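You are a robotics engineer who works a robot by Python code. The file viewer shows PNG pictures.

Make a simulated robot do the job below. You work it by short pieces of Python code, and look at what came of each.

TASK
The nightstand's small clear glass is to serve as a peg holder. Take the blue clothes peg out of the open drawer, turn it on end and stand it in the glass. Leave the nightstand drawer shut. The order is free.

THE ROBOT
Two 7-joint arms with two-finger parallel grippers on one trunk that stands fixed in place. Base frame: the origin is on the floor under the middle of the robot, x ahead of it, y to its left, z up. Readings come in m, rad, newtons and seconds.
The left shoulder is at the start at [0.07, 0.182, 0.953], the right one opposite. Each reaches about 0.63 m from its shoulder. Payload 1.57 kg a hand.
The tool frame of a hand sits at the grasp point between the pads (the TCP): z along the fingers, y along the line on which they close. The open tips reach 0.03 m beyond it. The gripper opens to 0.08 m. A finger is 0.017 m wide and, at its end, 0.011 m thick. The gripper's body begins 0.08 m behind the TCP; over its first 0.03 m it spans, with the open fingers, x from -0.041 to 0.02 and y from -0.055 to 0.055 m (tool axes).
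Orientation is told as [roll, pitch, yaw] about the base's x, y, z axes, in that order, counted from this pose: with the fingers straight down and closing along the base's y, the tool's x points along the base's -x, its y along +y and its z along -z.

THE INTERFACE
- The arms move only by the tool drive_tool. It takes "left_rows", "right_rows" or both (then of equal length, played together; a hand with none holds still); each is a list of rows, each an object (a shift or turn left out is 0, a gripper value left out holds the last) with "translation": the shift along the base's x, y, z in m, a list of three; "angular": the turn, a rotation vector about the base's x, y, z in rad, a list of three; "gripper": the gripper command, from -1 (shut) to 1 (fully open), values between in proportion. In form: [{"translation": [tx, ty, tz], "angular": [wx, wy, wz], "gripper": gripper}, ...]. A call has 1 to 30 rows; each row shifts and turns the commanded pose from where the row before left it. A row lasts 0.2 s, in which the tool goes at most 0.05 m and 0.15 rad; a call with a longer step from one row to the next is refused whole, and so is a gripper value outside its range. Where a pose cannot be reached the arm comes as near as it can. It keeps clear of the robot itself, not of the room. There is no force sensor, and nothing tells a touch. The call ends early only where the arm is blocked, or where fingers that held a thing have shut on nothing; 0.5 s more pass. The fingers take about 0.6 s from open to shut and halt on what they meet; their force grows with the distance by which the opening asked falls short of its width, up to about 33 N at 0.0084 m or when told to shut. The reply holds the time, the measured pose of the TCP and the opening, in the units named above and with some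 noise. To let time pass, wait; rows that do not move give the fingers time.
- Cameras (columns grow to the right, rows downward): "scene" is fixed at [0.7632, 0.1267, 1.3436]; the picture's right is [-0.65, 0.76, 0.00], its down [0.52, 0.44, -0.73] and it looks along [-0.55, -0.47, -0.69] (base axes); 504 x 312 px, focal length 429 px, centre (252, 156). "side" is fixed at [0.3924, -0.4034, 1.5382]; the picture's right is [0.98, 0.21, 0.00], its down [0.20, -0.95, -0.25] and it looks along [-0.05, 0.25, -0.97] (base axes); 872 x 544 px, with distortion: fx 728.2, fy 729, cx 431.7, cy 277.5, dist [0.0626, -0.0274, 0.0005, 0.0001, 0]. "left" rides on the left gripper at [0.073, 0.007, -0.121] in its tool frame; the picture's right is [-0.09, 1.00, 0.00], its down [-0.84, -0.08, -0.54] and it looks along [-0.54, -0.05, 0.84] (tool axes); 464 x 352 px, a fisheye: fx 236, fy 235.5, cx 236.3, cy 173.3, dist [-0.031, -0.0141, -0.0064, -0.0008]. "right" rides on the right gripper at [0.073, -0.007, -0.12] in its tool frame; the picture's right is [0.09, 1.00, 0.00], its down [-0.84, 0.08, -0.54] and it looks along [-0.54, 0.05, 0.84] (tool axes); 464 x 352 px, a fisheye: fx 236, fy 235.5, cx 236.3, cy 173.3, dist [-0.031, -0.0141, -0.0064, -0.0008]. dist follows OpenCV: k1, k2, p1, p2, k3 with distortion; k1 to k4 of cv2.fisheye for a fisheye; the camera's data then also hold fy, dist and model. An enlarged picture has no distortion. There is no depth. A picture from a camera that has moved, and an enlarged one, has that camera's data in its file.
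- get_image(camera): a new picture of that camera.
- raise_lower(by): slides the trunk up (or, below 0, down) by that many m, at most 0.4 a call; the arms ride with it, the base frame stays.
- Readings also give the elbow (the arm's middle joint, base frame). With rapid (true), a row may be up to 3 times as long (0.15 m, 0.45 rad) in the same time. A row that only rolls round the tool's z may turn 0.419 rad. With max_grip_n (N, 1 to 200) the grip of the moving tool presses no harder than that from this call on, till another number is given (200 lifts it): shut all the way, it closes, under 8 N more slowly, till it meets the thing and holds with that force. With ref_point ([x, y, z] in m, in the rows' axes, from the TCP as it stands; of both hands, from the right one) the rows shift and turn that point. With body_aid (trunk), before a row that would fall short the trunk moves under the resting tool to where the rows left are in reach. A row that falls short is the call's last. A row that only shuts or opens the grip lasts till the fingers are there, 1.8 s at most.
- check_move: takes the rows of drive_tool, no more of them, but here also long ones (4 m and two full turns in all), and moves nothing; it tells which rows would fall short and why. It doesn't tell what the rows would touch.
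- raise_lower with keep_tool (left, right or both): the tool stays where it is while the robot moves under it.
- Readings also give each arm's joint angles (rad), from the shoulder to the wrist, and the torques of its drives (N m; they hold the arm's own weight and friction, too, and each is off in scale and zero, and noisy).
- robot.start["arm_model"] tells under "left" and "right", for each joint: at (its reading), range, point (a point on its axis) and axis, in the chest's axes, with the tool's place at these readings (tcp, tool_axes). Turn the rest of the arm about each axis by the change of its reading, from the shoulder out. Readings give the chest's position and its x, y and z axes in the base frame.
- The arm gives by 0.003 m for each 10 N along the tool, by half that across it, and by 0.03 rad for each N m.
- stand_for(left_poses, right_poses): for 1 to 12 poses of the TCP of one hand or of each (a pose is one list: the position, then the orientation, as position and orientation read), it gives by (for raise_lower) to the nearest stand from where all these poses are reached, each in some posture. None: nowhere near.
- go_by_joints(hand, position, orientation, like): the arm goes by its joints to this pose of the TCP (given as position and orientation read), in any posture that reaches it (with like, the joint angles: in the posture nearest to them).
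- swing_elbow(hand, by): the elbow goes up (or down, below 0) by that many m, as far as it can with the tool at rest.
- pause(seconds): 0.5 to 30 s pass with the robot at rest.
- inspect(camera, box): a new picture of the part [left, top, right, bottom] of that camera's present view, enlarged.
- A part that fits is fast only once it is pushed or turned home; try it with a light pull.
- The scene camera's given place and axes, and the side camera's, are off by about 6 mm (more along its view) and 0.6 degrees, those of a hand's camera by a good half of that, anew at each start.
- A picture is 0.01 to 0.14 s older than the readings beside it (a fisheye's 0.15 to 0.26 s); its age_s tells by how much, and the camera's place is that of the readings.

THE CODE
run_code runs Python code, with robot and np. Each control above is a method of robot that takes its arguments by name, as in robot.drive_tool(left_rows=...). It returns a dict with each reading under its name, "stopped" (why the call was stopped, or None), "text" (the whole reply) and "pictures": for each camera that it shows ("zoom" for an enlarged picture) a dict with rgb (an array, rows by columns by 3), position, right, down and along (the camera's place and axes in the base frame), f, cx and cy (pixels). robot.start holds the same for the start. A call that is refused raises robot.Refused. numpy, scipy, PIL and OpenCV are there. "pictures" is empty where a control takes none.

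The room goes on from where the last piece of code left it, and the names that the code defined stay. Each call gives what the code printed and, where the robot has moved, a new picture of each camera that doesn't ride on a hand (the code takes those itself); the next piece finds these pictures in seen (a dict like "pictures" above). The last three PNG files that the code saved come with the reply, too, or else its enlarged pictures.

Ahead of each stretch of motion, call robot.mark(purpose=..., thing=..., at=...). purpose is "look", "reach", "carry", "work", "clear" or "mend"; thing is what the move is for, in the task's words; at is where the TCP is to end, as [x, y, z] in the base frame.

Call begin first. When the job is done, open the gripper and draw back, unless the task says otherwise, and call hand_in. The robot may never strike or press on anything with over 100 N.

Request:
begin()

```text
The code runs in /workdir/runs/start0.
time: 0.0
left_position: [0.3295, -0.0196, 0.9966]
left_orientation: [0.0, -0.002, 0.002]
left_grip_width: 0.0797
left_joint angles: [2.412, -0.201, -1.745, 0.644, 2.368, -2.009, 0.956]
left_joint torques: [4.58, 2.28, 1.63, -1.85, 0.06, 0.02, 0.07]
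left_elbow: [0.2141, 0.1186, 1.1062]
right_position: [0.2553, -0.3563, 0.9805]
right_orientation: [0.0, 0.0, -0.003]
right_grip_width: 0.0798
right_joint angles: [0.124, 2.272, 0.243, 1.422, 2.265, -1.974, 0.045]
right_joint torques: [3.18, 6.37, 1.28, -1.33, 0.01, -0.08, 0.02]
right_elbow: [0.0722, -0.3446, 1.0996]
trunk travel left (down, up): [-0.59, 0.35]
chest position: [0.0017, -0.0009, 0.9534]
chest axes: [[1.0, 0.0004, -0.0018], [-0.0004, 1.0, 0.0019], [0.0018, -0.0019, 1.0]]
at 0 s; pictures: scene, side
```

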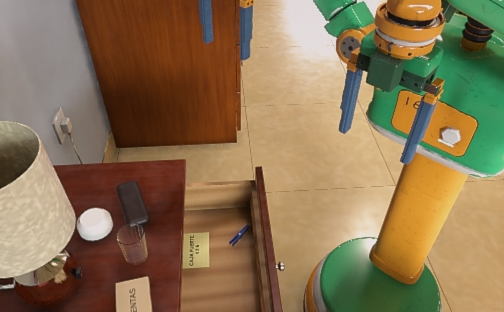

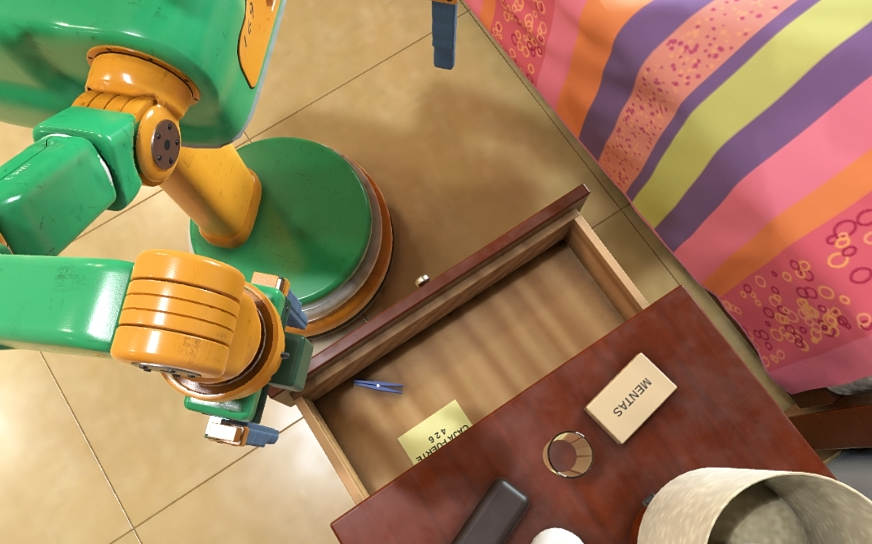

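```python
import json
from PIL import Image
print(robot.start.keys())
print(robot.start['arm_model'])
for k,p in robot.start['pictures'].items():
    print(k,{a:b for a,b in p.items() if a!='rgb'})
Z={}
def zoom(cam,box,name):
    r=robot.inspect(camera=cam,box=box); p=r['pictures']['zoom']; Z[name]=p
    Image.fromarray(p['rgb']).save(name+'.png'); print(name,p['rgb'].shape,{a:b for a,b in p.items() if a!='rgb'}); return p
zoom('side',[330,350,430,420],'s_peg')
zoom('scene',[205,210,280,260],'c_peg')
zoom('side',[520,415,620,495],'s_glass')
```

```text
dict_keys(['stopped', 'text', 'time', 'left_position', 'left_orientation', 'left_grip_width', 'left_joint angles', 'left_joint torques', 'left_elbow', 'right_position', 'right_orientation', 'right_grip_width', 'right_joint angles', 'right_joint torques', 'right_elbow', 'trunk travel left (down, up)', 'chest position', 'chest axes', 'pictures', 'arm_model'])
{'left': {'at': [2.41205, -0.20036, -1.74481, 0.64368, 2.36789, -2.00852, 0.95609], 'range': [[-1.15192, 2.96706], [-0.40143, 2.56563], [-2.56563, 2.56563], [0.03491, 2.51327], [-2.86234, 2.86234], [-2.00713, 2.00713], [-3.00197, 3.00197]], 'point': [[0.0683, 0.1316, -0.0003], [0.0683, 0.1839, -0.0004], [0.111, 0.1709, 0.0475], [0.2106, 0.1191, 0.1537], [0.253, 0.0861, 0.1959], [0.3244, -0.015, 0.2548], [0.3247, -0.0152, 0.1998]], 'axis': [[0.0, -1.0, 0.0019], [-0.7467, 0.0013, 0.6652], [-0.6519, 0.1976, -0.7321], [0.7583, 0.1685, -0.6297], [-0.5208, 0.7377, -0.4297], [-0.8165, -0.5774, -0.0018], [-0.0052, 0.0043, 1.0]], 'slides': [False, False, False, False, False, False, False], 'tcp': [0.3255, -0.0159, 0.0448], 'tool_axes': [[-1.0, -0.0008, -0.0052], [-0.0008, 1.0, -0.0043], [0.0052, -0.0043, -1.0]]}, 'right': {'at': [0.12392, 2.27312, 0.2433, 1.42209, 2.26509, -1.97467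, 0.04538], 'range': [[-1.15192, 2.96706], [-0.40143, 2.56563], [-2.56563, 2.56563], [0.03491, 2.51327], [-2.86234, 2.86234], [-2.00713, 2.00713], [-3.00197, 3.00197]], 'point': [[0.0683, -0.1279, 0.0002], [0.0683, -0.1802, 0.0003], [0.063, -0.2301, 0.0424], [0.0716, -0.3431, 0.1474], [0.1259, -0.3578, 0.1861], [0.2516, -0.3521, 0.2404], [0.2518, -0.3523, 0.1854]], 'axis': [[0.0, -1.0, 0.0019], [-0.9921, -0.0002, -0.1255], [-0.0811, -0.7621, 0.6423], [-0.332, 0.6283, 0.7036], [0.9174, 0.0416, 0.3957], [0.0438, -0.999, 0.0034], [0.0032, -0.0033, -1.0]], 'slides': [False, False, False, False, False, False, False], 'tcp': [0.2523, -0.3528, 0.0304], 'tool_axes': [[-1.0, 0.0014, -0.0032], [0.0014, 1.0, -0.0033], [0.0032, -0.0033, -1.0]]}}
scene {'position': array([0.7632, 0.1267, 1.3436]), 'right': array([-0.6477,  0.7619,  0.    ]), 'down': array([ 0.5231,  0.4447, -0.727 ]), 'along': array([-0.5539, -0.4709, -0.6866]), 'f': 428.6, 'cx': 252.0, 'cy': 156.0, 'age_s': 0.115}
right {'position': array([ 0.1827, -0.3619,  1.1006]), 'right': array([-9.050e-02,  9.959e-01,  3.000e-04]), 'down': array([0.8368, 0.0758, 0.5423]), 'along': array([ 0.54  ,  0.0493, -0.8402]), 'f': 236.0, 'cx': 236.3, 'cy': 173.3, 'fy': 235.5, 'dist': array([-0.031 , -0.0141, -0.0064, -0.0008]), 'model': 'fisheye', 'age_s': 0.205}
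left {'position': array([ 0.2551, -0.0108,  1.1186]), 'right': array([ 0.0916,  0.9958, -0.    ]), 'down': array([ 0.8359, -0.0768,  0.5435]), 'along': array([ 0.5412, -0.0498, -0.8394]), 'f': 236.0, 'cx': 236.3, 'cy': 173.3, 'fy': 235.5, 'dist': array([-0.031 , -0.0141, -0.0064, -0.0008]), 'model': 'fisheye', 'age_s': 0.205}
side {'position': array([ 0.3924, -0.4034,  1.5382]), 'right': array([0.9783, 0.2073, 0.    ]), 'down': array([ 0.2005, -0.9462, -0.2538]), 'along': array([-0.0526,  0.2483, -0.9673]), 'f': 728.2, 'cx': 431.7, 'cy': 277.5, 'fy': 729.0, 'dist': array([ 0.0626, -0.0274,  0.0005,  0.0001,  0.    ]), 'model': 'radial', 'age_s': 0.126}
s_peg (545, 872, 3) {'position': array([ 0.3924, -0.4034,  1.5382]), 'right': array([0.9783, 0.2073, 0.    ]), 'down': array([ 0.2005, -0.9462, -0.2538]), 'along': array([-0.0526,  0.2483, -0.9673]), 'f': 5692.2, 'cx': 839.3, 'cy': -564.7, 'age_s': 0.126}
c_peg (312, 504, 3) {'position': array([0.7632, 0.1267, 1.3436]), 'right': array([-0.6477,  0.7619,  0.    ]), 'down': array([ 0.5231,  0.4447, -0.727 ]), 'along': array([-0.5539, -0.4709, -0.6866]), 'f': 2674.5, 'cx': 311.3, 'cy': -337.0, 'age_s': 0.115}
s_glass (545, 872, 3) {'position': array([ 0.3924, -0.4034,  1.5382]), 'right': array([0.9783, 0.2073, 0.    ]), 'down': array([ 0.2005, -0.9462, -0.2538]), 'along': array([-0.0526,  0.2483, -0.9673]), 'f': 5000.3, 'cx': -507.7, 'cy': -937.0, 'age_s': 0.126}
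at 0 s; pictures: s_peg.png, c_peg.png, s_glass.png
```

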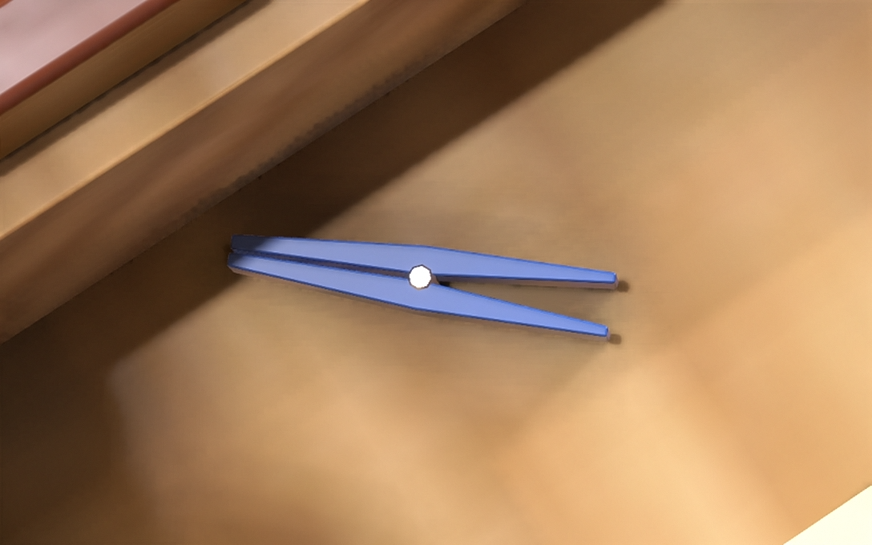

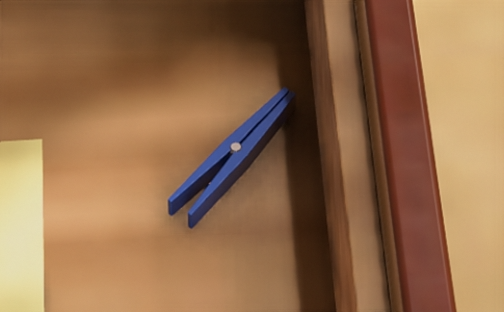

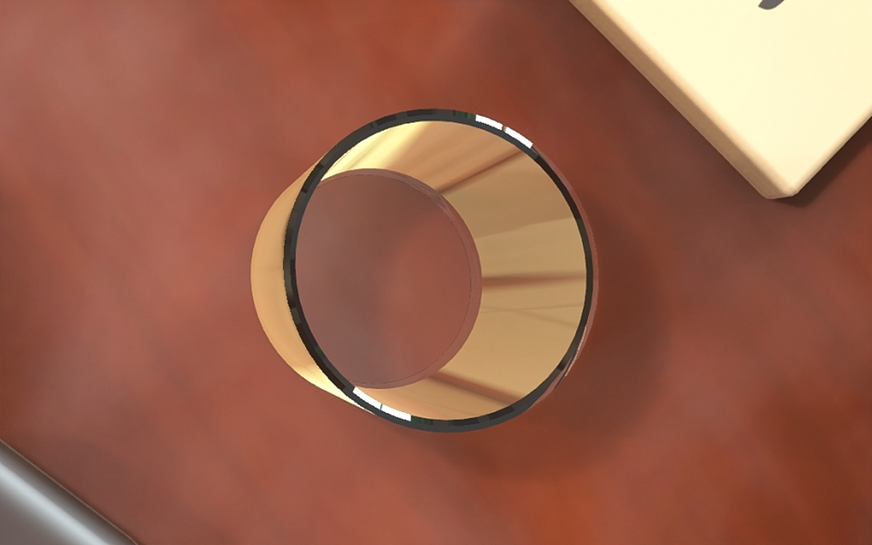

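```python
zoom('scene',[95,215,175,275],'c_glass')
zoom('scene',[170,150,330,312],'c_dr')
zoom('side',[250,170,720,544],'s_dr')
```

```text
c_glass (312, 504, 3) {'position': array([0.7632, 0.1267, 1.3436]), 'right': array([-0.6477,  0.7619,  0.    ]), 'down': array([ 0.5231,  0.4447, -0.727 ]), 'along': array([-0.5539, -0.4709, -0.6866]), 'f': 2228.8, 'cx': 860.4, 'cy': -306.8, 'age_s': 0.115}
c_dr (312, 504, 3) {'position': array([0.7632, 0.1267, 1.3436]), 'right': array([-0.6477,  0.7619,  0.    ]), 'down': array([ 0.5231,  0.4447, -0.727 ]), 'along': array([-0.5539, -0.4709, -0.6866]), 'f': 825.5, 'cx': 255.9, 'cy': 11.6, 'age_s': 0.115}
s_dr (545, 872, 3) {'position': array([ 0.3924, -0.4034,  1.5382]), 'right': array([0.9783, 0.2073, 0.    ]), 'down': array([ 0.2005, -0.9462, -0.2538]), 'along': array([-0.0526,  0.2483, -0.9673]), 'f': 1069.1, 'cx': 359.1, 'cy': 157.4, 'age_s': 0.126}
at 0 s; pictures: c_glass.png, c_dr.png, s_dr.png
```

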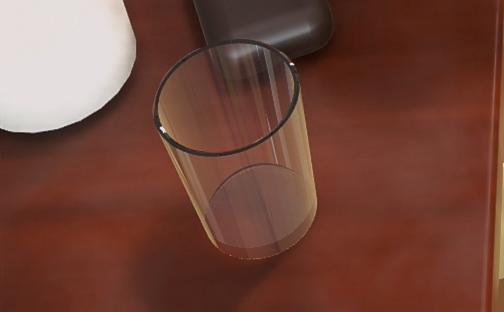

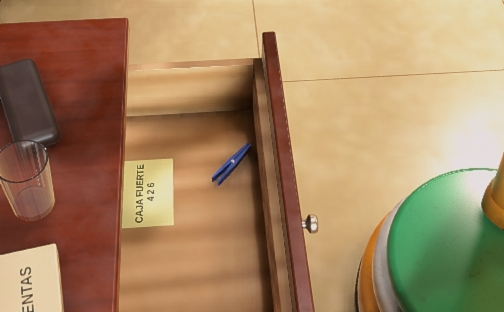

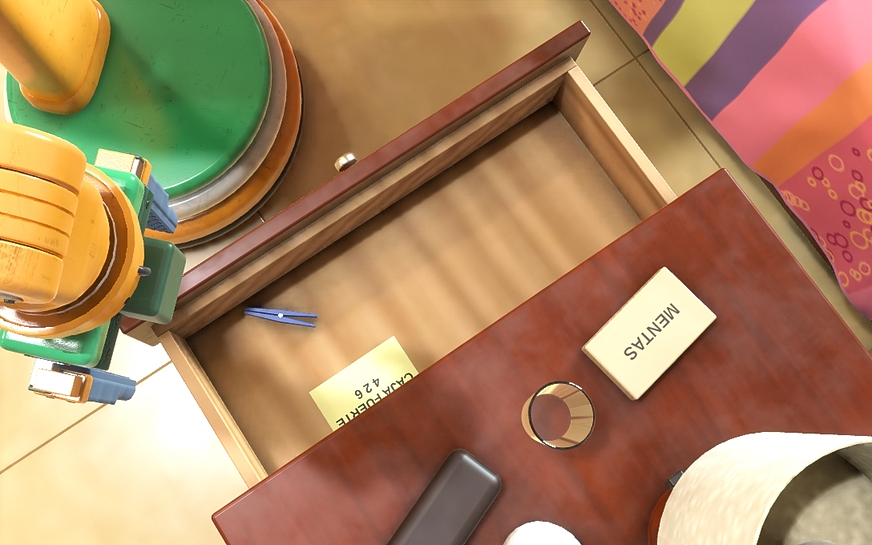

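```python
for c in ['left','right']:
    p=robot.get_image(camera=c)['pictures'][c]; Z[c+'0']=p
    Image.fromarray(p['rgb']).resize((928,704),Image.LANCZOS).save(c+'0.png')
```

```text
at 0 s; pictures: left0.png, right0.png
```

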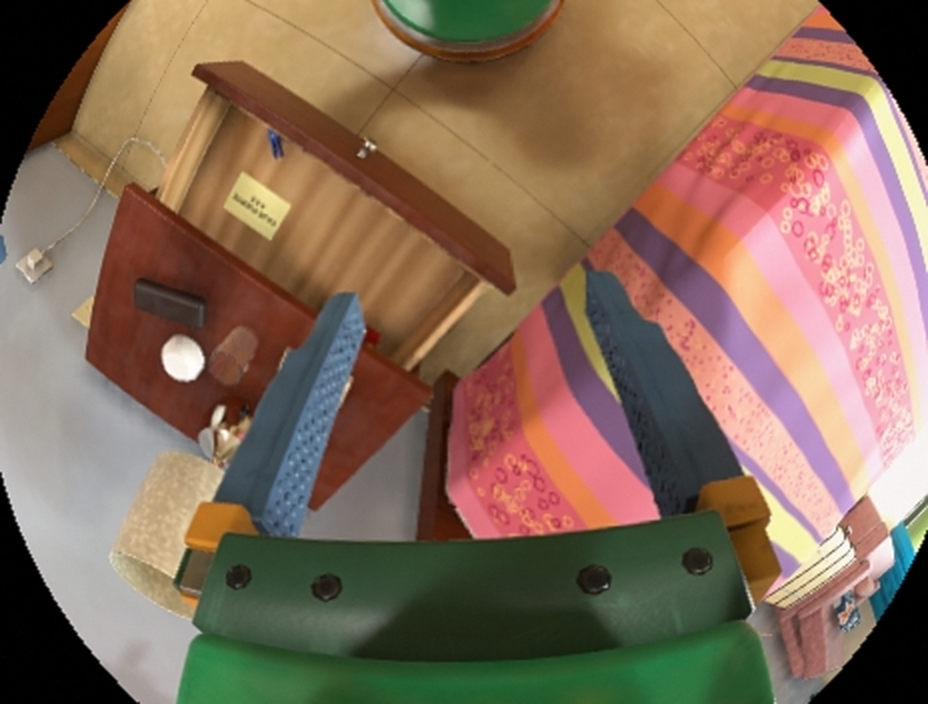

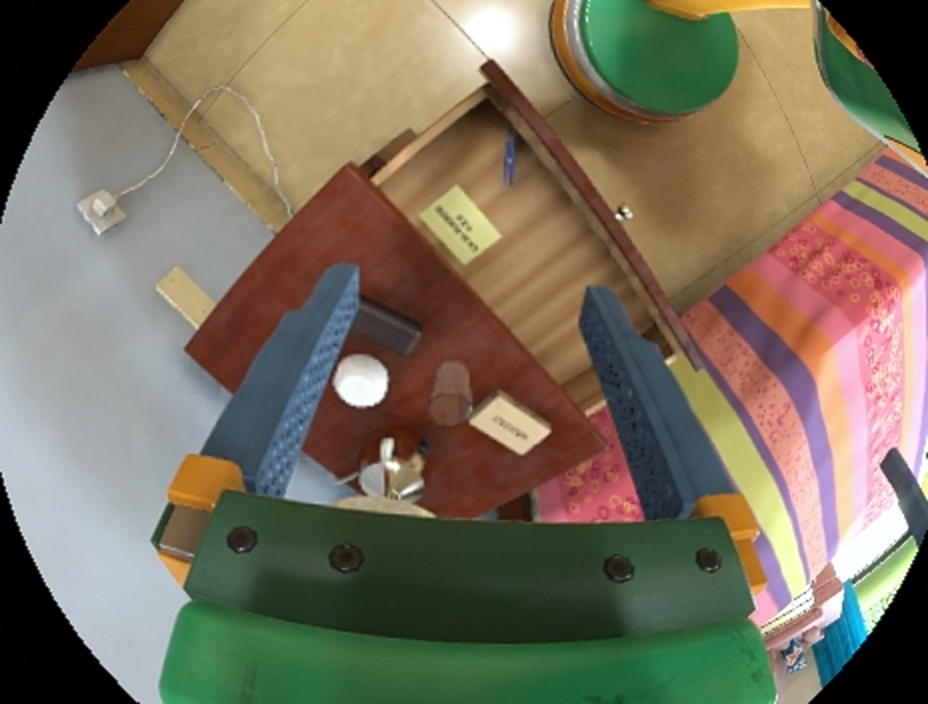

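```python
import cv2
from scipy.spatial.transform import Rotation as Rot
np.set_printoptions(precision=4,suppress=True)
def ray(p,u,v):
    fy=p.get('fy',p['f'])
    K=np.array([[p['f'],0,p['cx']],[0,fy,p['cy']],[0,0,1.]])
    pt=np.array([[[u,v]]],float)
    if p.get('model')=='fisheye': x,y=cv2.fisheye.undistortPoints(pt,K,np.array(p['dist'],float))[0,0]
    elif p.get('model')=='radial': x,y=cv2.undistortPoints(pt,K,np.array(p['dist'],float))[0,0]
    else: x,y=(u-p['cx'])/p['f'],(v-p['cy'])/fy
    d=x*np.array(p['right'])+y*np.array(p['down'])+np.array(p['along'])
    return np.array(p['position']),d/np.linalg.norm(d)
def proj(p,P):
    P=np.atleast_2d(P)-p['position']; c=np.stack([P@p['right'],P@p['down'],P@p['along']],1)
    fy=p.get('fy',p['f']);K=np.array([[p['f'],0,p['cx']],[0,fy,p['cy']],[0,0,1.]])
    if p.get('model')=='fisheye': return cv2.fisheye.projectPoints(c[None],np.zeros(3),np.zeros(3),K,np.array(p['dist'],float))[0][0]
    d=np.array(p['dist'],float) if p.get('model')=='radial' else np.zeros(5)
    return cv2.projectPoints(c,np.zeros(3),np.zeros(3),K,d)[0][:,0]
def tri(*obs):
    A=np.zeros((3,3));b=np.zeros(3);R=[]
    for n,u,v in obs:
        o,d=ray(Z[n],u,v);M=np.eye(3)-np.outer(d,d);A+=M;b+=M@o;R.append((M,o))
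    P=np.linalg.solve(A,b)
    return P,np.array([np.linalg.norm(M@(P-o)) for M,o in R])
def onz(n,u,v,z):
    o,d=ray(Z[n],u,v);return o+d*(z-o[2])/d[2]
print('peg pivot',tri(('s_peg',420,276),('c_peg',235.5,147)))
print('peg nose',tri(('s_peg',231,251),('c_peg',289,90)))
print('tail1',tri(('s_peg',616,277),('c_peg',190,216)))
print('tail2',tri(('s_peg',607,331),('c_peg',169,202)))
print('peg pivot',tri(('s_peg',420,276),('c_peg',235.5,147),('right0',509.5/2,160/2)))
print('glass rim',tri(('s_glass',439,270),('c_glass',227,97)))
print('glass bottom',tri(('s_glass',366,279),('c_glass',262,211)))
print('knob',tri(('s_dr',345,161),('c_dr',313,224)))
print('knob',tri(('s_dr',345,161),('c_dr',313,224),('right0',626/2,212/2),('left0',369/2,146/2)))
print('top corner R',tri(('s_dr',212,516),('c_dr',128,18)))
print('top corner R',tri(('s_dr',212,516),('c_dr',128,18),('right0',351/2,162/2),('left0',127/2,184/2)))
print('top corner L',tri(('s_dr',724,168),('left0',433/2,388/2)))
print('front panel R outer',tri(('c_dr',274,32),('right0',491/2,60/2),('left0',198/2,65/2)))
print('front panel L outer',tri(('s_dr',581,20),('right0',704/2,364/2),('left0',516/2,287/2)))
```

```text
peg pivot (array([ 0.2947, -0.307 ,  0.4792]), array([0.0031, 0.0031]))
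peg nose (array([ 0.2593, -0.3096,  0.4783]), array([0.0031, 0.0031]))
tail1 (array([ 0.3301, -0.2994,  0.478 ]), array([0.0029, 0.0029]))
tail2 (array([ 0.3308, -0.3096,  0.4787]), array([0.0031, 0.0031]))
peg pivot (array([ 0.2916, -0.3062,  0.475 ]), array([0.0015, 0.0057, 0.0049]))
glass rim (array([ 0.5428, -0.3556,  0.6918]), array([0.0017, 0.0017]))
glass bottom (array([ 0.5431, -0.3559,  0.6203]), array([0.0019, 0.0019]))
knob (array([ 0.328 , -0.1538,  0.5309]), array([0.0039, 0.0039]))
knob (array([ 0.3263, -0.1512,  0.5278]), array([0.0017, 0.0068, 0.0021, 0.0035]))
top corner R (array([ 0.2881, -0.4899,  0.6137]), array([0.0013, 0.0013]))
top corner R (array([ 0.283 , -0.4895,  0.6031]), array([0.0029, 0.0081, 0.0065, 0.0033]))
top corner L (array([ 0.667 , -0.1029,  0.5871]), array([0.0041, 0.0041]))
front panel R outer (array([ 0.1589, -0.3474,  0.579 ]), array([0.0068, 0.0031, 0.004 ]))
front panel L outer (array([0.5217, 0.0211, 0.5722]), array([0.0022, 0.0019, 0.0004]))
at 0 s; pictures: none, as the robot has not moved
```

```python
from PIL import ImageDraw
C0=robot.start['pictures']
def zq(cam,box,name):
    p=robot.inspect(camera=cam,box=[int(b) for b in box])['pictures']['zoom']; Z[name]=p; return p
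def show(name,scale=1,grid=0,pts=None,fn=None):
    im=Image.fromarray(Z[name]['rgb']); im=im.resize((int(im.width*scale),int(im.height*scale)),Image.LANCZOS); d=ImageDraw.Draw(im)
    if pts is not None:
        for u,v in proj(Z[name],np.array(pts,float)):
            u=(u+.5)*scale-.5;v=(v+.5)*scale-.5
            d.ellipse([u-1.5,v-1.5,u+1.5,v+1.5],fill=(0,255,0))
    im.save((fn or name)+'.png')
p=zq('right',[165,20,335,140],'r_a');print({a:b for a,b in p.items() if a!='rgb'},p['rgb'].shape);show('r_a',2)
p=zq('right',[190,130,370,250],'r_b');show('r_b',2)
p=zq('left',[50,20,210,130],'l_a');show('l_a',2)
```

```text
{'position': array([ 0.1827, -0.3619,  1.1006]), 'right': array([-0.0905,  0.9959,  0.0003]), 'down': array([0.8368, 0.0758, 0.5423]), 'along': array([ 0.54  ,  0.0493, -0.8402]), 'f': 498.8, 'cx': 189.1, 'cy': 481.3, 'age_s': 0.205} (464, 464, 3)
at 0 s; pictures: r_a.png, r_b.png, l_a.png
```

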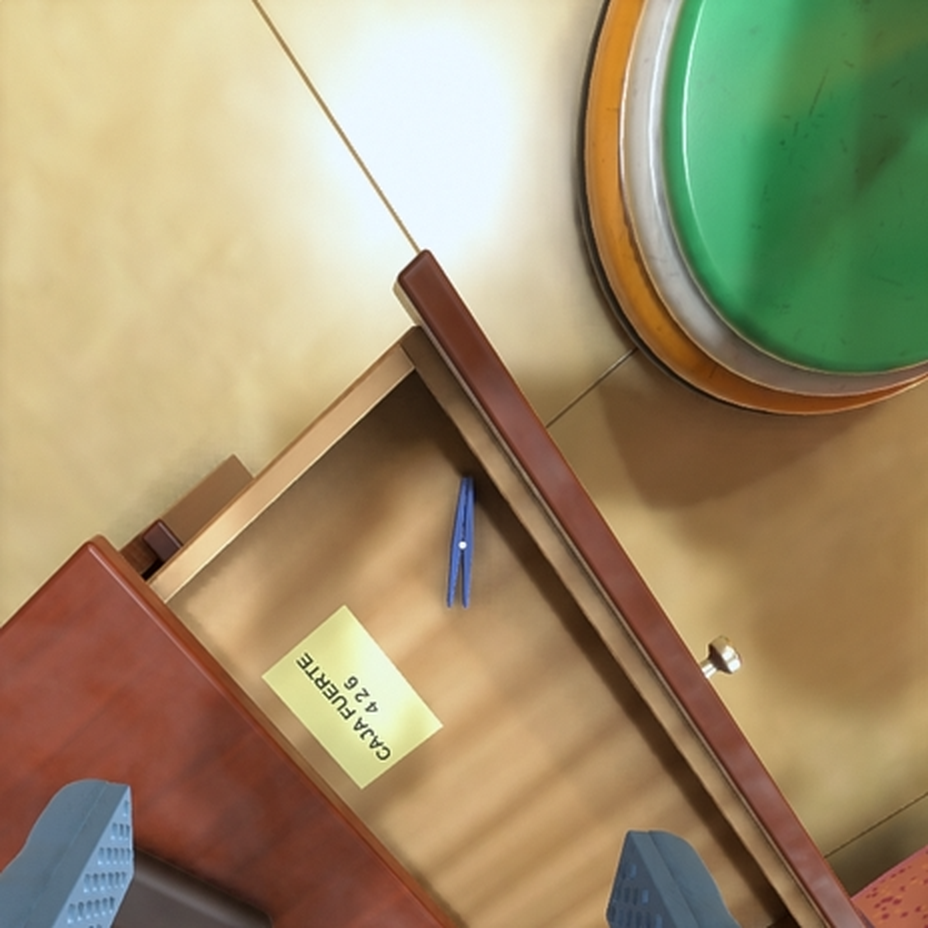

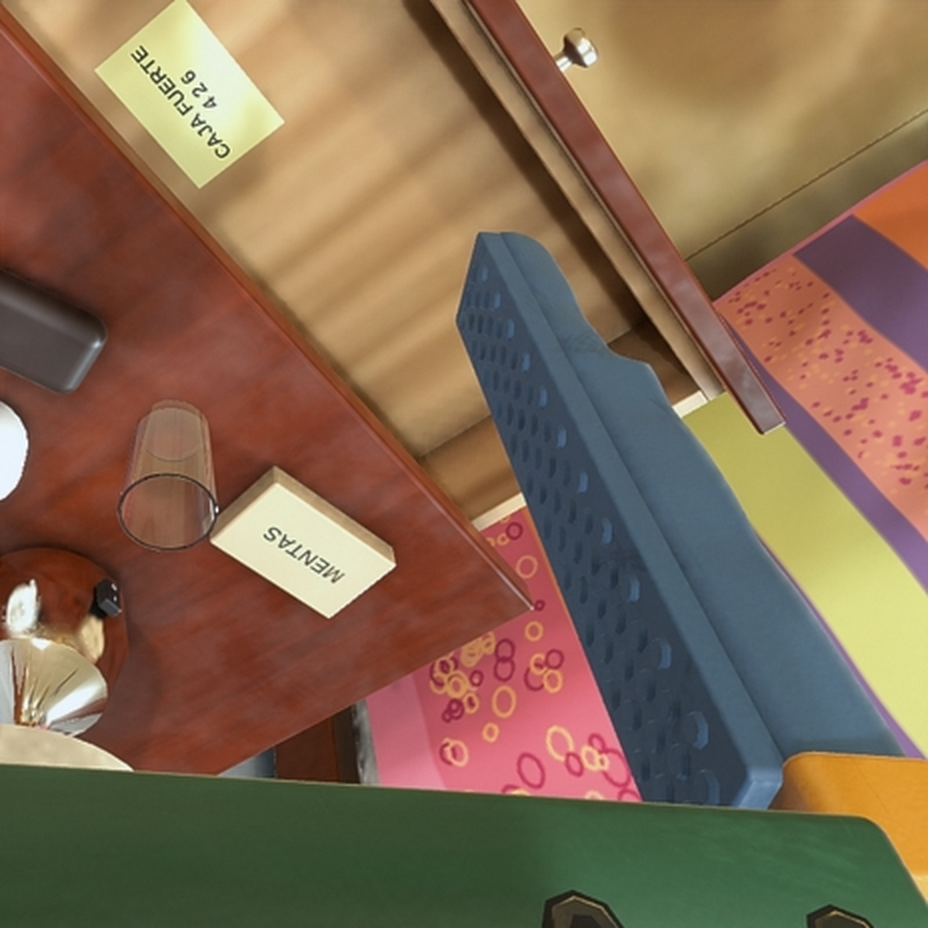

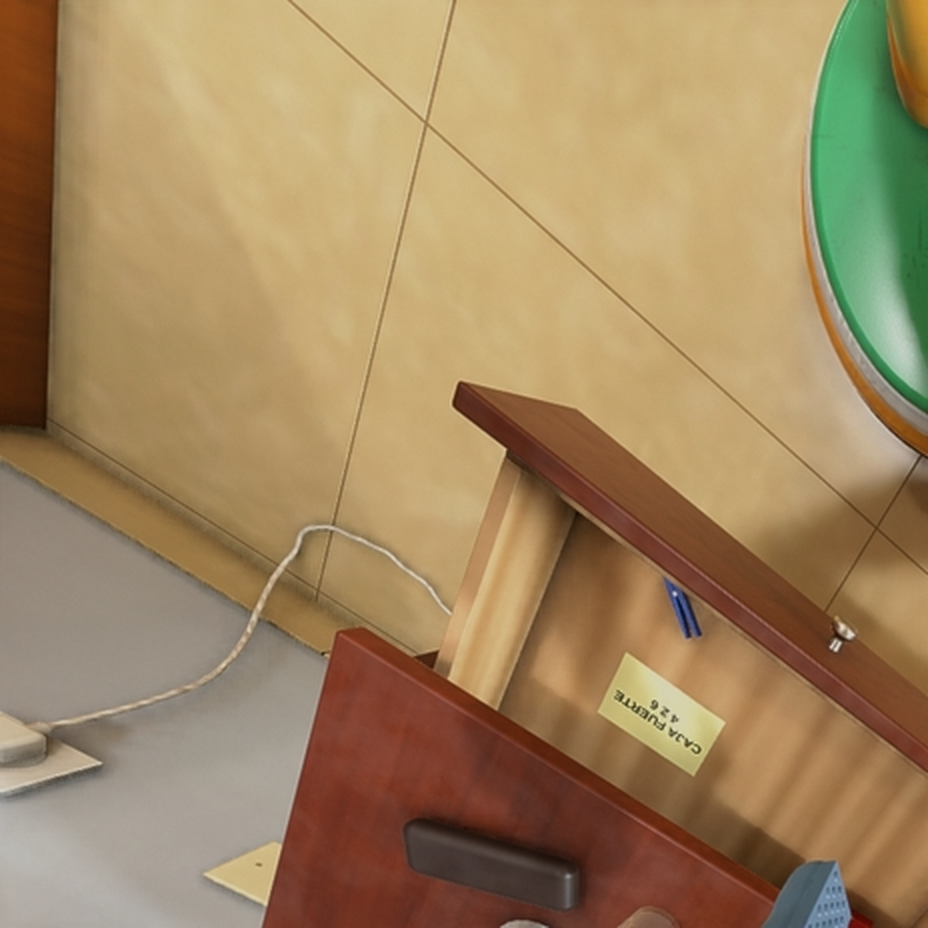

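```python
p=zq('left',[90,110,280,260],'l_b');show('l_b',2)
p=zq('scene',[100,150,300,312],'c_b');show('c_b',2)
p=zq('scene',[0,110,160,312],'c_l');show('c_l',2)
```

```text
at 0 s; pictures: l_b.png, c_b.png, c_l.png
```

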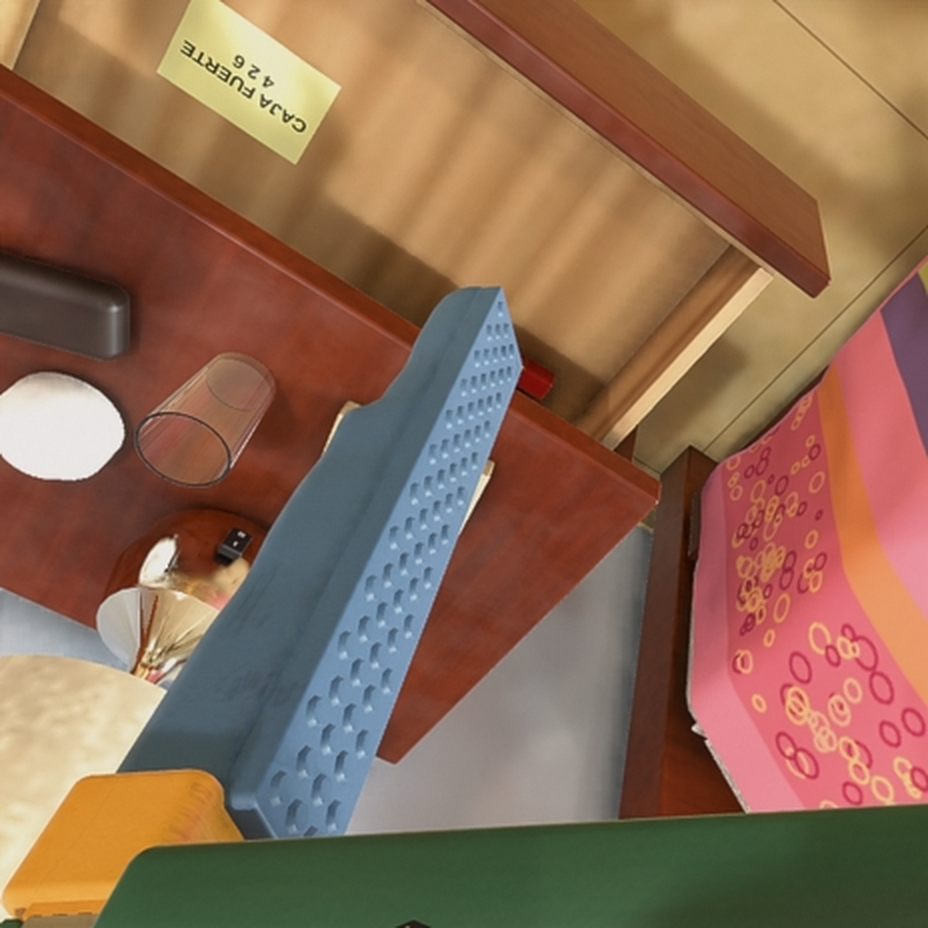

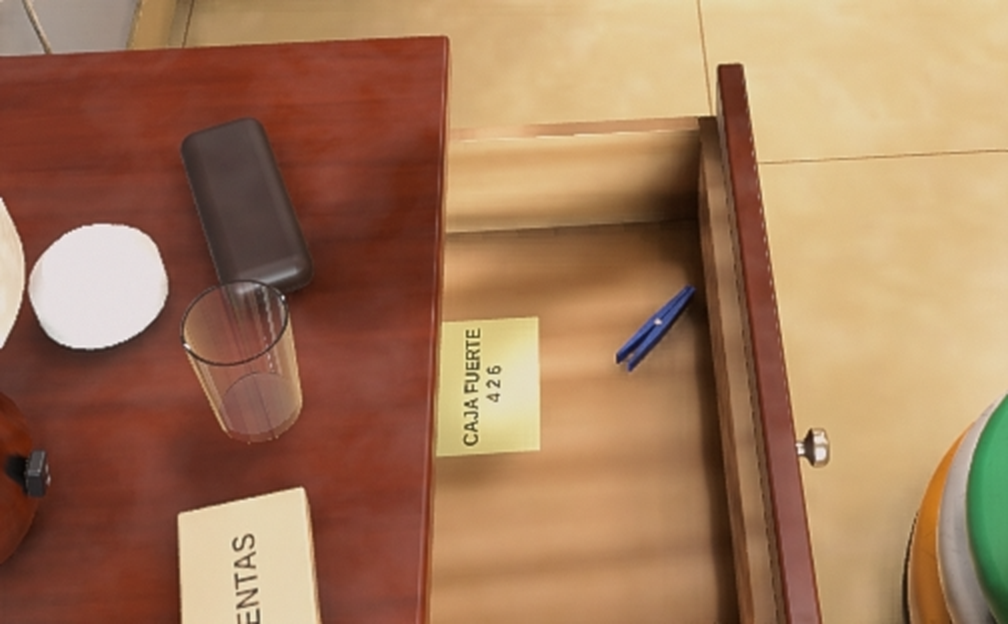

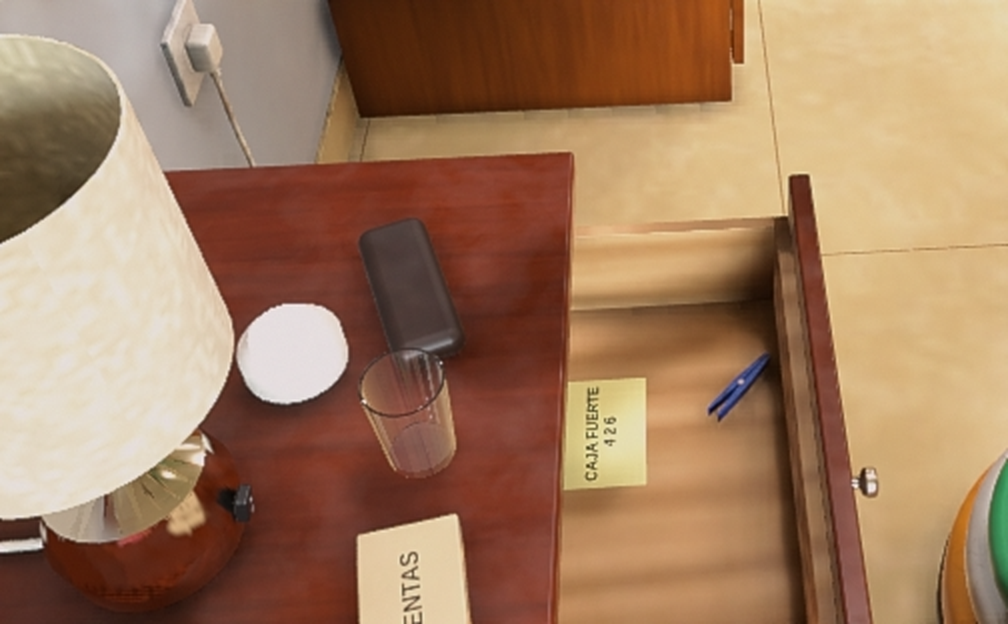

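```python
from scipy.optimize import least_squares
camof=lambda n:{'s':'side','c':'scene','r':'right','l':'left'}[n[0]]
h=lambda n,u,v:(n,u/2,v/2)
OBS={
'pivot':[('s_peg',420,276.5),('c_peg',235.5,147),h('r_a',462.5,545),h('l_a',675,593)],
'nose':[('s_peg',231,251),('c_peg',289.5,90),h('r_a',467.5,477)],
'tail1':[('s_peg',616,277),('c_peg',190,216),h('r_a',466,607)],
'tail2':[('s_peg',607,331),('c_peg',169,202),h('r_a',449.5,607)],
'note1':[('s_dr',309,392),h('c_b',538,317),h('r_a',345,605),h('l_a',627,653)],
'note2':[('s_dr',394,336),h('c_b',540,450),h('r_a',443,726),h('l_a',725,722),h('r_b',285,121),h('l_b',341,88)],
'note3':[h('r_a',362,788),h('l_a',694,775),h('r_b',199,188),h('l_b',296,164)],
'note4':[h('r_a',262,677),h('l_a',598,711),h('r_b',95,70),h('l_b',157,72)],
'rim':[('s_glass',439,270),('c_glass',227,97.5),h('r_b',168,512),h('l_b',183,449)],
'topR':[('s_dr',212,516),h('c_b',447,37),h('r_a',93,539),h('l_a',337,631)],
'topL':[('s_dr',725,168),h('r_b',533,607),h('l_b',658,502)],
'frRo':[h('c_b',742,64),h('r_a',427,249),h('l_a',459,381)],
'frRi':[h('c_b',718,65),h('r_a',397,278),h('l_a',452,404)],
'frLo':[('s_dr',582,20),h('r_b',784,423),h('l_b',831,280)],
'frLi':[('s_dr',591,33),h('r_b',763,434),h('l_b',814,298)],
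'm1':[('s_dr',586,349),h('c_b',303,488),h('r_b',276,483)],
'm2':[('s_dr',636,400),h('c_b',178,514),h('r_b',211,541)],
'm3':[('s_dr',717,317),h('r_b',329,618)],
'm4':[('s_dr',666,267),h('r_b',396,565)],
'knob':[('s_dr',345,161),h('c_b',819,447),h('r_a',726,654),h('l_a',844,629)],
'wallR':[h('c_b',699,129),h('r_a',415,367),h('l_a',523,470)],
}
def corr(p,x):
    # x: rotvec (camera axes), shift (camera axes)
    A=np.stack([p['right'],p['down'],p['along']],1); q=dict(p)
    B=A@Rot.from_rotvec(x[:3]).as_matrix()
    q['right'],q['down'],q['along']=B.T; q['position']=p['position']+A@x[3:6]; return q
cams=['side','scene','right','left']
LEVEL=[['note1','note2','note3','note4'],['topR','topL'],['frRo','frRi','frLo','frLi'],['m1','m2','m3','m4'],['nose','tail1','tail2']]
KNOWN=[]
def BA(verbose=True):
    names=list(OBS); P0=np.array([tri(*OBS[k])[0] for k in names])
    def res(x,info=False):
        X=x[:24].reshape(4,6);P=dict(zip(names,x[24:].reshape(-1,3)));r=[];inf={}
        for i,c in enumerate(cams):
            s=1 if i<2 else .55
            r+=list(X[i,:3]/(0.0105*s/1.3))+list(X[i,3:]/(np.array([.0045,.0045,.007])*s))
        cc={}
        def e(n,u,v,Q):
            if n not in cc: cc[n]=corr(Z[n],X[cams.index(camof(n))])
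            o,d=ray(cc[n],u,v); w=Q-o; return (w-(w@d)*d),np.linalg.norm(w)
        for k in names:
            for n,u,v in OBS[k]:
                ee,dist=e(n,u,v,P[k]); r+=list(ee/(0.0002+0.0008*dist)); inf.setdefault(k,[]).append(round(1000*float(np.linalg.norm(ee)),1))
        for n,u,v,Q,sg in KNOWN:
            ee,dist=e(n,u,v,Q); r+=list(ee/sg); inf.setdefault('known',[]).append(round(1000*float(np.linalg.norm(ee)),1))
        for L in LEVEL:
            z=np.array([P[k][2] for k in L]); r+=list((z-z.mean())/0.0005)
        return (X,P,inf) if info else np.array(r)
    s=least_squares(res,np.r_[np.zeros(24),P0.ravel()],x_scale=0.01,diff_step=None)
    X,P,inf=res(s.x,True)
    if verbose:
        print(X)
        for k in names: print(k,P[k],inf[k])
        print(inf.get('known'))
    return X,P
X,P=BA()
```

```text
[[-0.0008  0.0003  0.0089 -0.0019 -0.0026  0.0033]
 [-0.0012  0.0084 -0.0033  0.0012 -0.0001 -0.0047]
 [ 0.0039  0.003  -0.0042 -0.0011  0.0017 -0.0009]
 [-0.0021 -0.0035  0.0018 -0.0004 -0.0014  0.0021]]
pivot [ 0.2883 -0.3022  0.4716] [0.1, 0.3, 0.3, 0.4]
nose [ 0.2523 -0.3046  0.4708] [0.2, 0.3, 0.1]
tail1 [ 0.3238 -0.295   0.4708] [0.1, 0.3, 0.2]
tail2 [ 0.3246 -0.3052  0.4709] [0.3, 0.2, 0.1]
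note1 [ 0.3316 -0.3689  0.4621] [0.5, 0.7, 0.1, 0.6]
note2 [ 0.4021 -0.2985  0.4621] [0.4, 0.5, 0.3, 0.3, 0.5, 0.6]
note3 [ 0.4513 -0.348   0.4619] [0.0, 0.7, 0.6, 0.2]
note4 [ 0.3807 -0.4185  0.462 ] [0.6, 0.9, 0.1, 0.1]
rim [ 0.5385 -0.3539  0.6848] [0.1, 0.1, 0.1, 0.1]
topR [ 0.2808 -0.4867  0.6075] [0.8, 0.9, 1.2, 1.1]
topL [ 0.6628 -0.108   0.6076] [0.4, 0.3, 0.4]
frRo [ 0.1549 -0.3445  0.58  ] [0.7, 0.1, 0.4]
frRi [ 0.1658 -0.3558  0.5799] [0.5, 0.5, 0.7]
frLo [0.5202 0.019  0.58  ] [0.3, 1.0, 0.7]
frLi [0.5306 0.0083 0.5801] [0.4, 0.6, 0.4]
m1 [ 0.5599 -0.2922  0.6273] [0.9, 0.6, 0.2]
m2 [ 0.6074 -0.3259  0.6275] [0.5, 0.5, 0.5]
m3 [ 0.6649 -0.2448  0.6274] [0.2, 0.1]
m4 [ 0.6168 -0.2109  0.6273] [0.4, 0.3]
knob [ 0.3233 -0.1488  0.5258] [0.8, 0.4, 0.3, 0.5]
wallR [ 0.1992 -0.3435  0.5527] [0.4, 0.2, 0.4]
None
at 0 s; pictures: none, as the robot has not moved
```

```python
p=zq('side',[170,250,340,460],'s_rh');show('s_rh',1.3)
p=zq('scene',[320,10,470,175],'c_lh');show('c_lh',2.4)
p=zq('scene',[185,0,275,65],'c_rh');show('c_rh',2)
def Rtool(o): return Rot.from_euler('xyz',o).as_matrix()@np.diag([-1,1,-1.])
def tips(pos,o,w):
    R=Rtool(o); return np.array([np.array(pos)+R@np.array([sx*.0085,sy*w/2,.03]) for sy in(-1,1) for sx in(-1,1)])
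S=robot.start
tr=tips(S['right_position'],S['right_orientation'],.0798);tl=tips(S['left_position'],S['left_orientation'],.0797)
for n,t,s in [('s_rh',tr,1.3),('c_lh',tl,2.4),('c_rh',tr,2),('r_a',tr,2),('r_b',tr,2),('l_b',tl,2)]:
    print(n,(proj(corr(Z[n],X[cams.index(camof(n))]),t)*s).round(0).tolist())
```

```text
s_rh [[638.0, 609.0], [567.0, 594.0], [723.0, 277.0], [654.0, 263.0]]
c_lh [[488.0, 559.0], [517.0, 532.0], [732.0, 678.0], [758.0, 647.0]]
c_rh [[291.0, 417.0], [352.0, 385.0], [600.0, 559.0], [660.0, 523.0]]
r_a [[137.0, 859.0], [133.0, 764.0], [600.0, 900.0], [622.0, 810.0]]
r_b [[-37.0, 262.0], [-40.0, 163.0], [449.0, 305.0], [473.0, 210.0]]
l_b [[522.0, 353.0], [500.0, 268.0], [963.0, 316.0], [966.0, 226.0]]
at 0 s; pictures: s_rh.png, c_lh.png, c_rh.png
```

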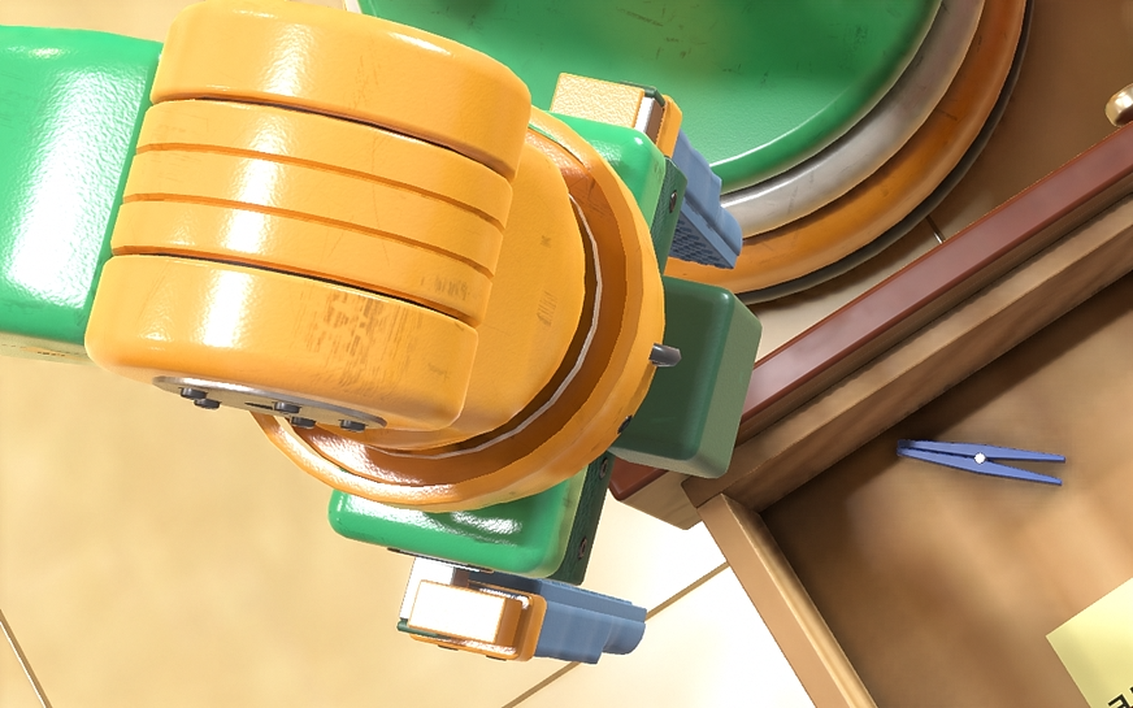

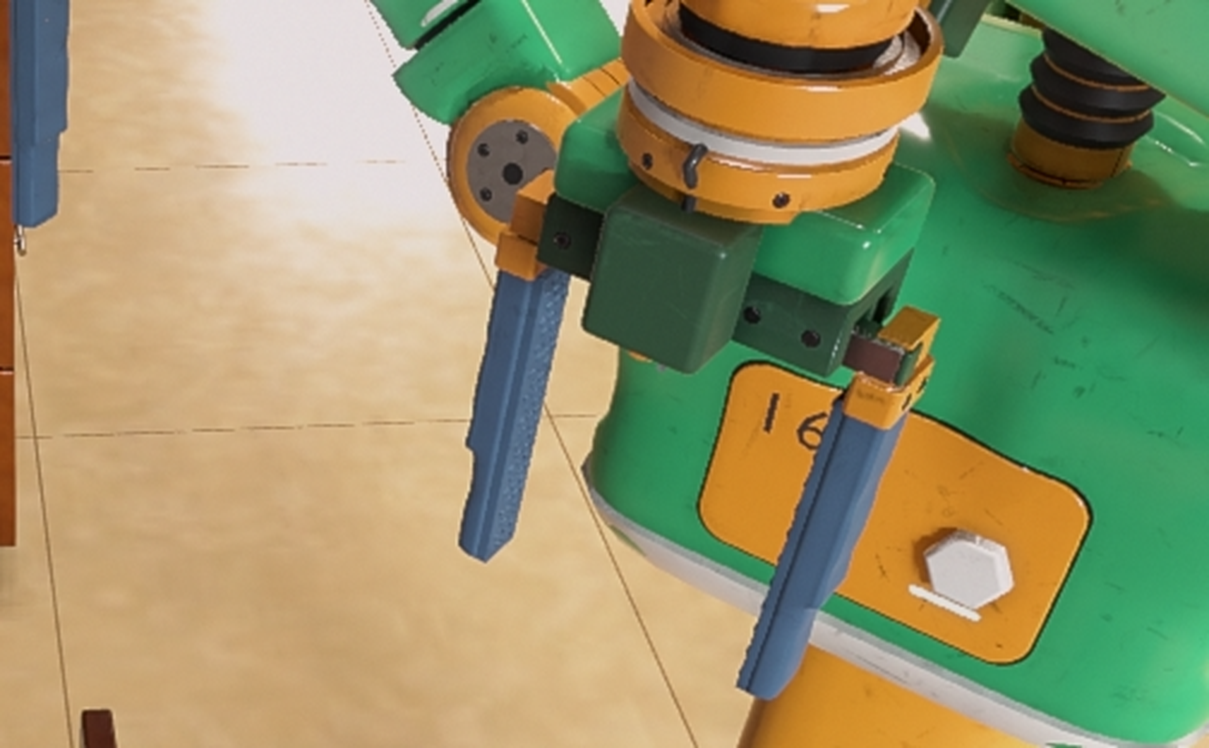

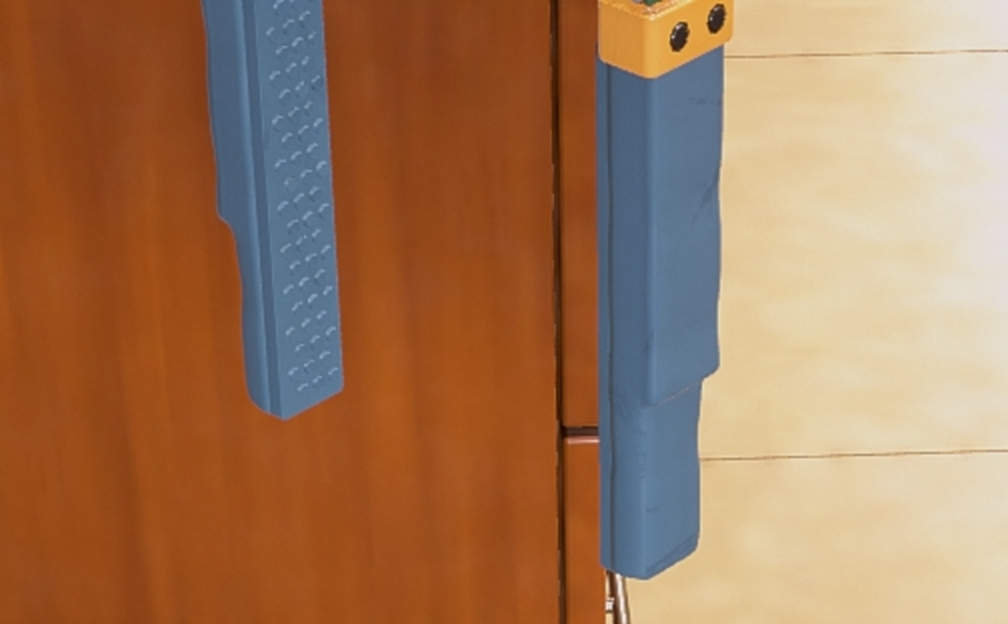

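```python
KNOWN=[('s_rh',646/1.3,607/1.3,tr[0],.0015),('s_rh',733/1.3,268/1.3,tr[2],.0015),
('c_lh',485/2.4,562/2.4,tl[0],.0015),('c_lh',517/2.4,535/2.4,tl[1],.0015),('c_lh',737/2.4,686/2.4,tl[2],.0015),
('c_rh',283/2,420/2,tr[0],.0015),('c_rh',344/2,389/2,tr[1],.0015),('c_rh',601/2,566/2,tr[2],.0015),
('r_a',134/2,873/2,tr[0],.001),('r_a',129/2,785/2,tr[1],.001),('r_b',457/2,320/2,tr[2],.001),('r_b',479/2,232/2,tr[3],.001),
('l_b',522/2,367/2,tl[0],.001),('l_b',500/2,286/2,tl[1],.001)]
X,P=BA()
def CZ(n): return corr(Z[n],X[cams.index(camof(n))])
def onzc(n,u,v,z):
    o,d=ray(CZ(n),u,v);return o+d*(z-o[2])/d[2]
def tric(*obs):
    A=np.zeros((3,3));b=np.zeros(3);R=[]
    for n,u,v in obs:
        o,d=ray(CZ(n),u,v);M=np.eye(3)-np.outer(d,d);A+=M;b+=M@o;R.append((M,o))
    Q=np.linalg.solve(A,b)
    return Q,np.array([np.linalg.norm(M@(Q-o)) for M,o in R])
e=(P['topL']-P['topR'])+(P['frLo']-P['frRo']);e[2]=0;e/=np.linalg.norm(e); nrm=np.array([-e[1],e[0],0]);O=(P['topL']+P['topR'])/2;O[2]=0
loc=lambda Q:np.array([(Q-O)@e,(Q-O)@nrm,Q[2]])
print('e',e,np.degrees(np.arctan2(e[1],e[0])))
for k in P: print(k,loc(P[k]))
zr=P['rim'][2]
print('rim outer',np.linalg.norm(onzc('s_glass',284,270,zr)-onzc('s_glass',594,270,zr)),np.linalg.norm(onzc('s_glass',439,108,zr)-onzc('s_glass',439,432,zr)),'inner',np.linalg.norm(onzc('s_glass',439,121,zr)-onzc('s_glass',439,419,zr)))
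gb=tric(('s_glass',366,279),('c_glass',262,206));print('glass floor',gb,np.linalg.norm(onzc('s_glass',366,169,gb[0][2])-onzc('s_glass',366,389,gb[0][2])))
print('lower front corner', [loc(onzc('r_a',160/2,520/2,z)) for z in (.44,.45,.46)])
```

```text
[[ 0.0007 -0.0008  0.0089 -0.0036 -0.0006  0.0054]
 [-0.0017  0.0093 -0.0042  0.0015 -0.0017 -0.0017]
 [ 0.0047  0.003  -0.0039 -0.0014 -0.0009 -0.0006]
 [-0.0012 -0.0053  0.0016 -0.0005 -0.0039  0.0029]]
pivot [ 0.2856 -0.3028  0.4708] [0.1, 0.3, 0.3, 0.4]
nose [ 0.2497 -0.3052  0.47  ] [0.2, 0.3, 0.1]
tail1 [ 0.3211 -0.2956  0.4699] [0.1, 0.3, 0.2]
tail2 [ 0.3218 -0.3058  0.47  ] [0.3, 0.2, 0.1]
note1 [ 0.3288 -0.3694  0.4614] [0.5, 0.6, 0.1, 0.5]
note2 [ 0.3992 -0.2992  0.4614] [0.4, 0.4, 0.3, 0.3, 0.6, 0.6]
note3 [ 0.4483 -0.3485  0.4612] [0.0, 0.7, 0.6, 0.2]
note4 [ 0.3778 -0.419   0.4613] [0.6, 0.9, 0.1, 0.2]
rim [ 0.5357 -0.3546  0.6835] [0.1, 0.1, 0.1, 0.1]
topR [ 0.2782 -0.4871  0.6064] [0.9, 0.9, 1.3, 1.2]
topL [ 0.6596 -0.1089  0.6064] [0.4, 0.3, 0.3]
frRo [ 0.1524 -0.345   0.5791] [0.5, 0.1, 0.3]
frRi [ 0.1633 -0.3563  0.5789] [0.4, 0.6, 0.7]
frLo [0.5173 0.0179 0.579 ] [0.4, 1.1, 0.7]
frLi [0.5276 0.0072 0.5791] [0.4, 0.6, 0.4]
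m1 [ 0.557  -0.293   0.6261] [0.9, 0.5, 0.2]
m2 [ 0.6044 -0.3266  0.6262] [0.5, 0.7, 0.5]
m3 [ 0.6618 -0.2456  0.6261] [0.1, 0.1]
m4 [ 0.6138 -0.2117  0.626 ] [0.5, 0.3]
knob [ 0.3206 -0.1496  0.525 ] [0.8, 0.4, 0.3, 0.6]
wallR [ 0.1967 -0.344   0.5519] [0.5, 0.2, 0.4]
[0.3, 1.2, 0.9, 0.3, 1.4, 0.6, 0.8, 1.3, 0.8, 1.1, 0.9, 0.9, 0.2, 0.6]
e [0.7096 0.7047 0.    ] 44.801287813041945
pivot [-0.1335  0.1258  0.4708]
nose [-0.1606  0.1494  0.47  ]
tail1 [-0.1032  0.1059  0.4699]
tail2 [-0.1098  0.0982  0.47  ]
note1 [-0.1497  0.0481  0.4614]
note2 [-0.0503  0.0483  0.4614]
note3 [-0.0503 -0.0213  0.4612]
note4 [-0.1499 -0.0216  0.4613]
rim [ 0.0076 -0.0872  0.6835]
topR [-0.2685  0.0002  0.6064]
topL [ 0.2685 -0.0002  0.6064]
frRo [-0.2577  0.1897  0.5791]
frRi [-0.2579  0.174   0.5789]
frLo [0.257  0.1901 0.579 ]
frLi [0.2567 0.1752 0.5791]
m1 [ 0.066  -0.0585  0.6261]
m2 [ 0.0761 -0.1157  0.6262]
m3 [ 0.1738 -0.0987  0.6261]
m4 [ 0.1636 -0.0408  0.626 ]
knob [-0.0006  0.2098  0.525 ]
wallR [-0.2256  0.1592  0.5519]
rim outer 0.05115772112324158 0.05207507233487412 inner 0.04789573479850179
glass floor (array([ 0.5352, -0.3548,  0.6137]), array([0.0001, 0.0001])) 0.03822473591585186
lower front corner [array([-0.2565, -0.0106,  0.44  ]), array([-0.2564, -0.0081,  0.45  ]), array([-0.2563, -0.0056,  0.46  ])]
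at 0 s; pictures: none, as the robot has not moved
```

```python
D=np.radians
TH=D(23); zf=0.461
tail=(P['tail1']+P['tail2'])/2; ax=tail-P['nose']; ax[2]=0; ax/=np.linalg.norm(ax); yawp=np.arctan2(ax[1],ax[0])
og=np.array([0,TH,yawp]); Rg=Rtool(og)
corner=tail-ax*0.003; corner[2]=zf+0.001
pg=corner-Rg@np.array([-.0085,0,.03]); print('grasp',pg,og)
op=np.array([0,-D(57),D(-15)]); Rp=Rtool(op)
G=P['rim'].copy()
pp=G+np.array([0,0,-.003])-Rp@np.array([.0085,0,.03]); print('place',pp)
od=np.array([0,-D(15),np.arctan2(-nrm[1],-nrm[0])]); Rd=Rtool(od)
W=lambda a,b,z:O+a*e+b*nrm+np.array([0,0,z])
pd0=W(0,.24,.52)-Rd@np.array([-.0085,0,.03]); pd1=W(0,.015,.52)-Rd@np.array([-.0085,0,.03]);print(pd0,pd1)
L=lambda p,o:[float(v) for v in np.r_[p,o]]
poses=[L(pg,og),L(pg+[0,0,.06],og),L(pg+[0,0,.16],[0,D(5),0]),L(pp+[0,0,.08],op),L(pp,op),L(pd0,od),L(pd0+[0,0,.1],od),L(pd1,od)]
print(robot.stand_for(right_poses=poses)['text'])
for q in poses: print(robot.stand_for(right_poses=[q])['text'])
```

```text
grasp [ 0.3223 -0.3006  0.4929] [0.     0.4014 0.0626]
place [ 0.5159 -0.3493  0.704 ]
[ 0.2885 -0.1164  0.5468] [ 0.4471 -0.2761  0.5468]
by: -0.2
by: -0.3
by: -0.2
by: 0.0
by: 0.0
by: 0.0
by: 0.0
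by: 0.0
by: -0.2
at 0 s; pictures: scene, side
```

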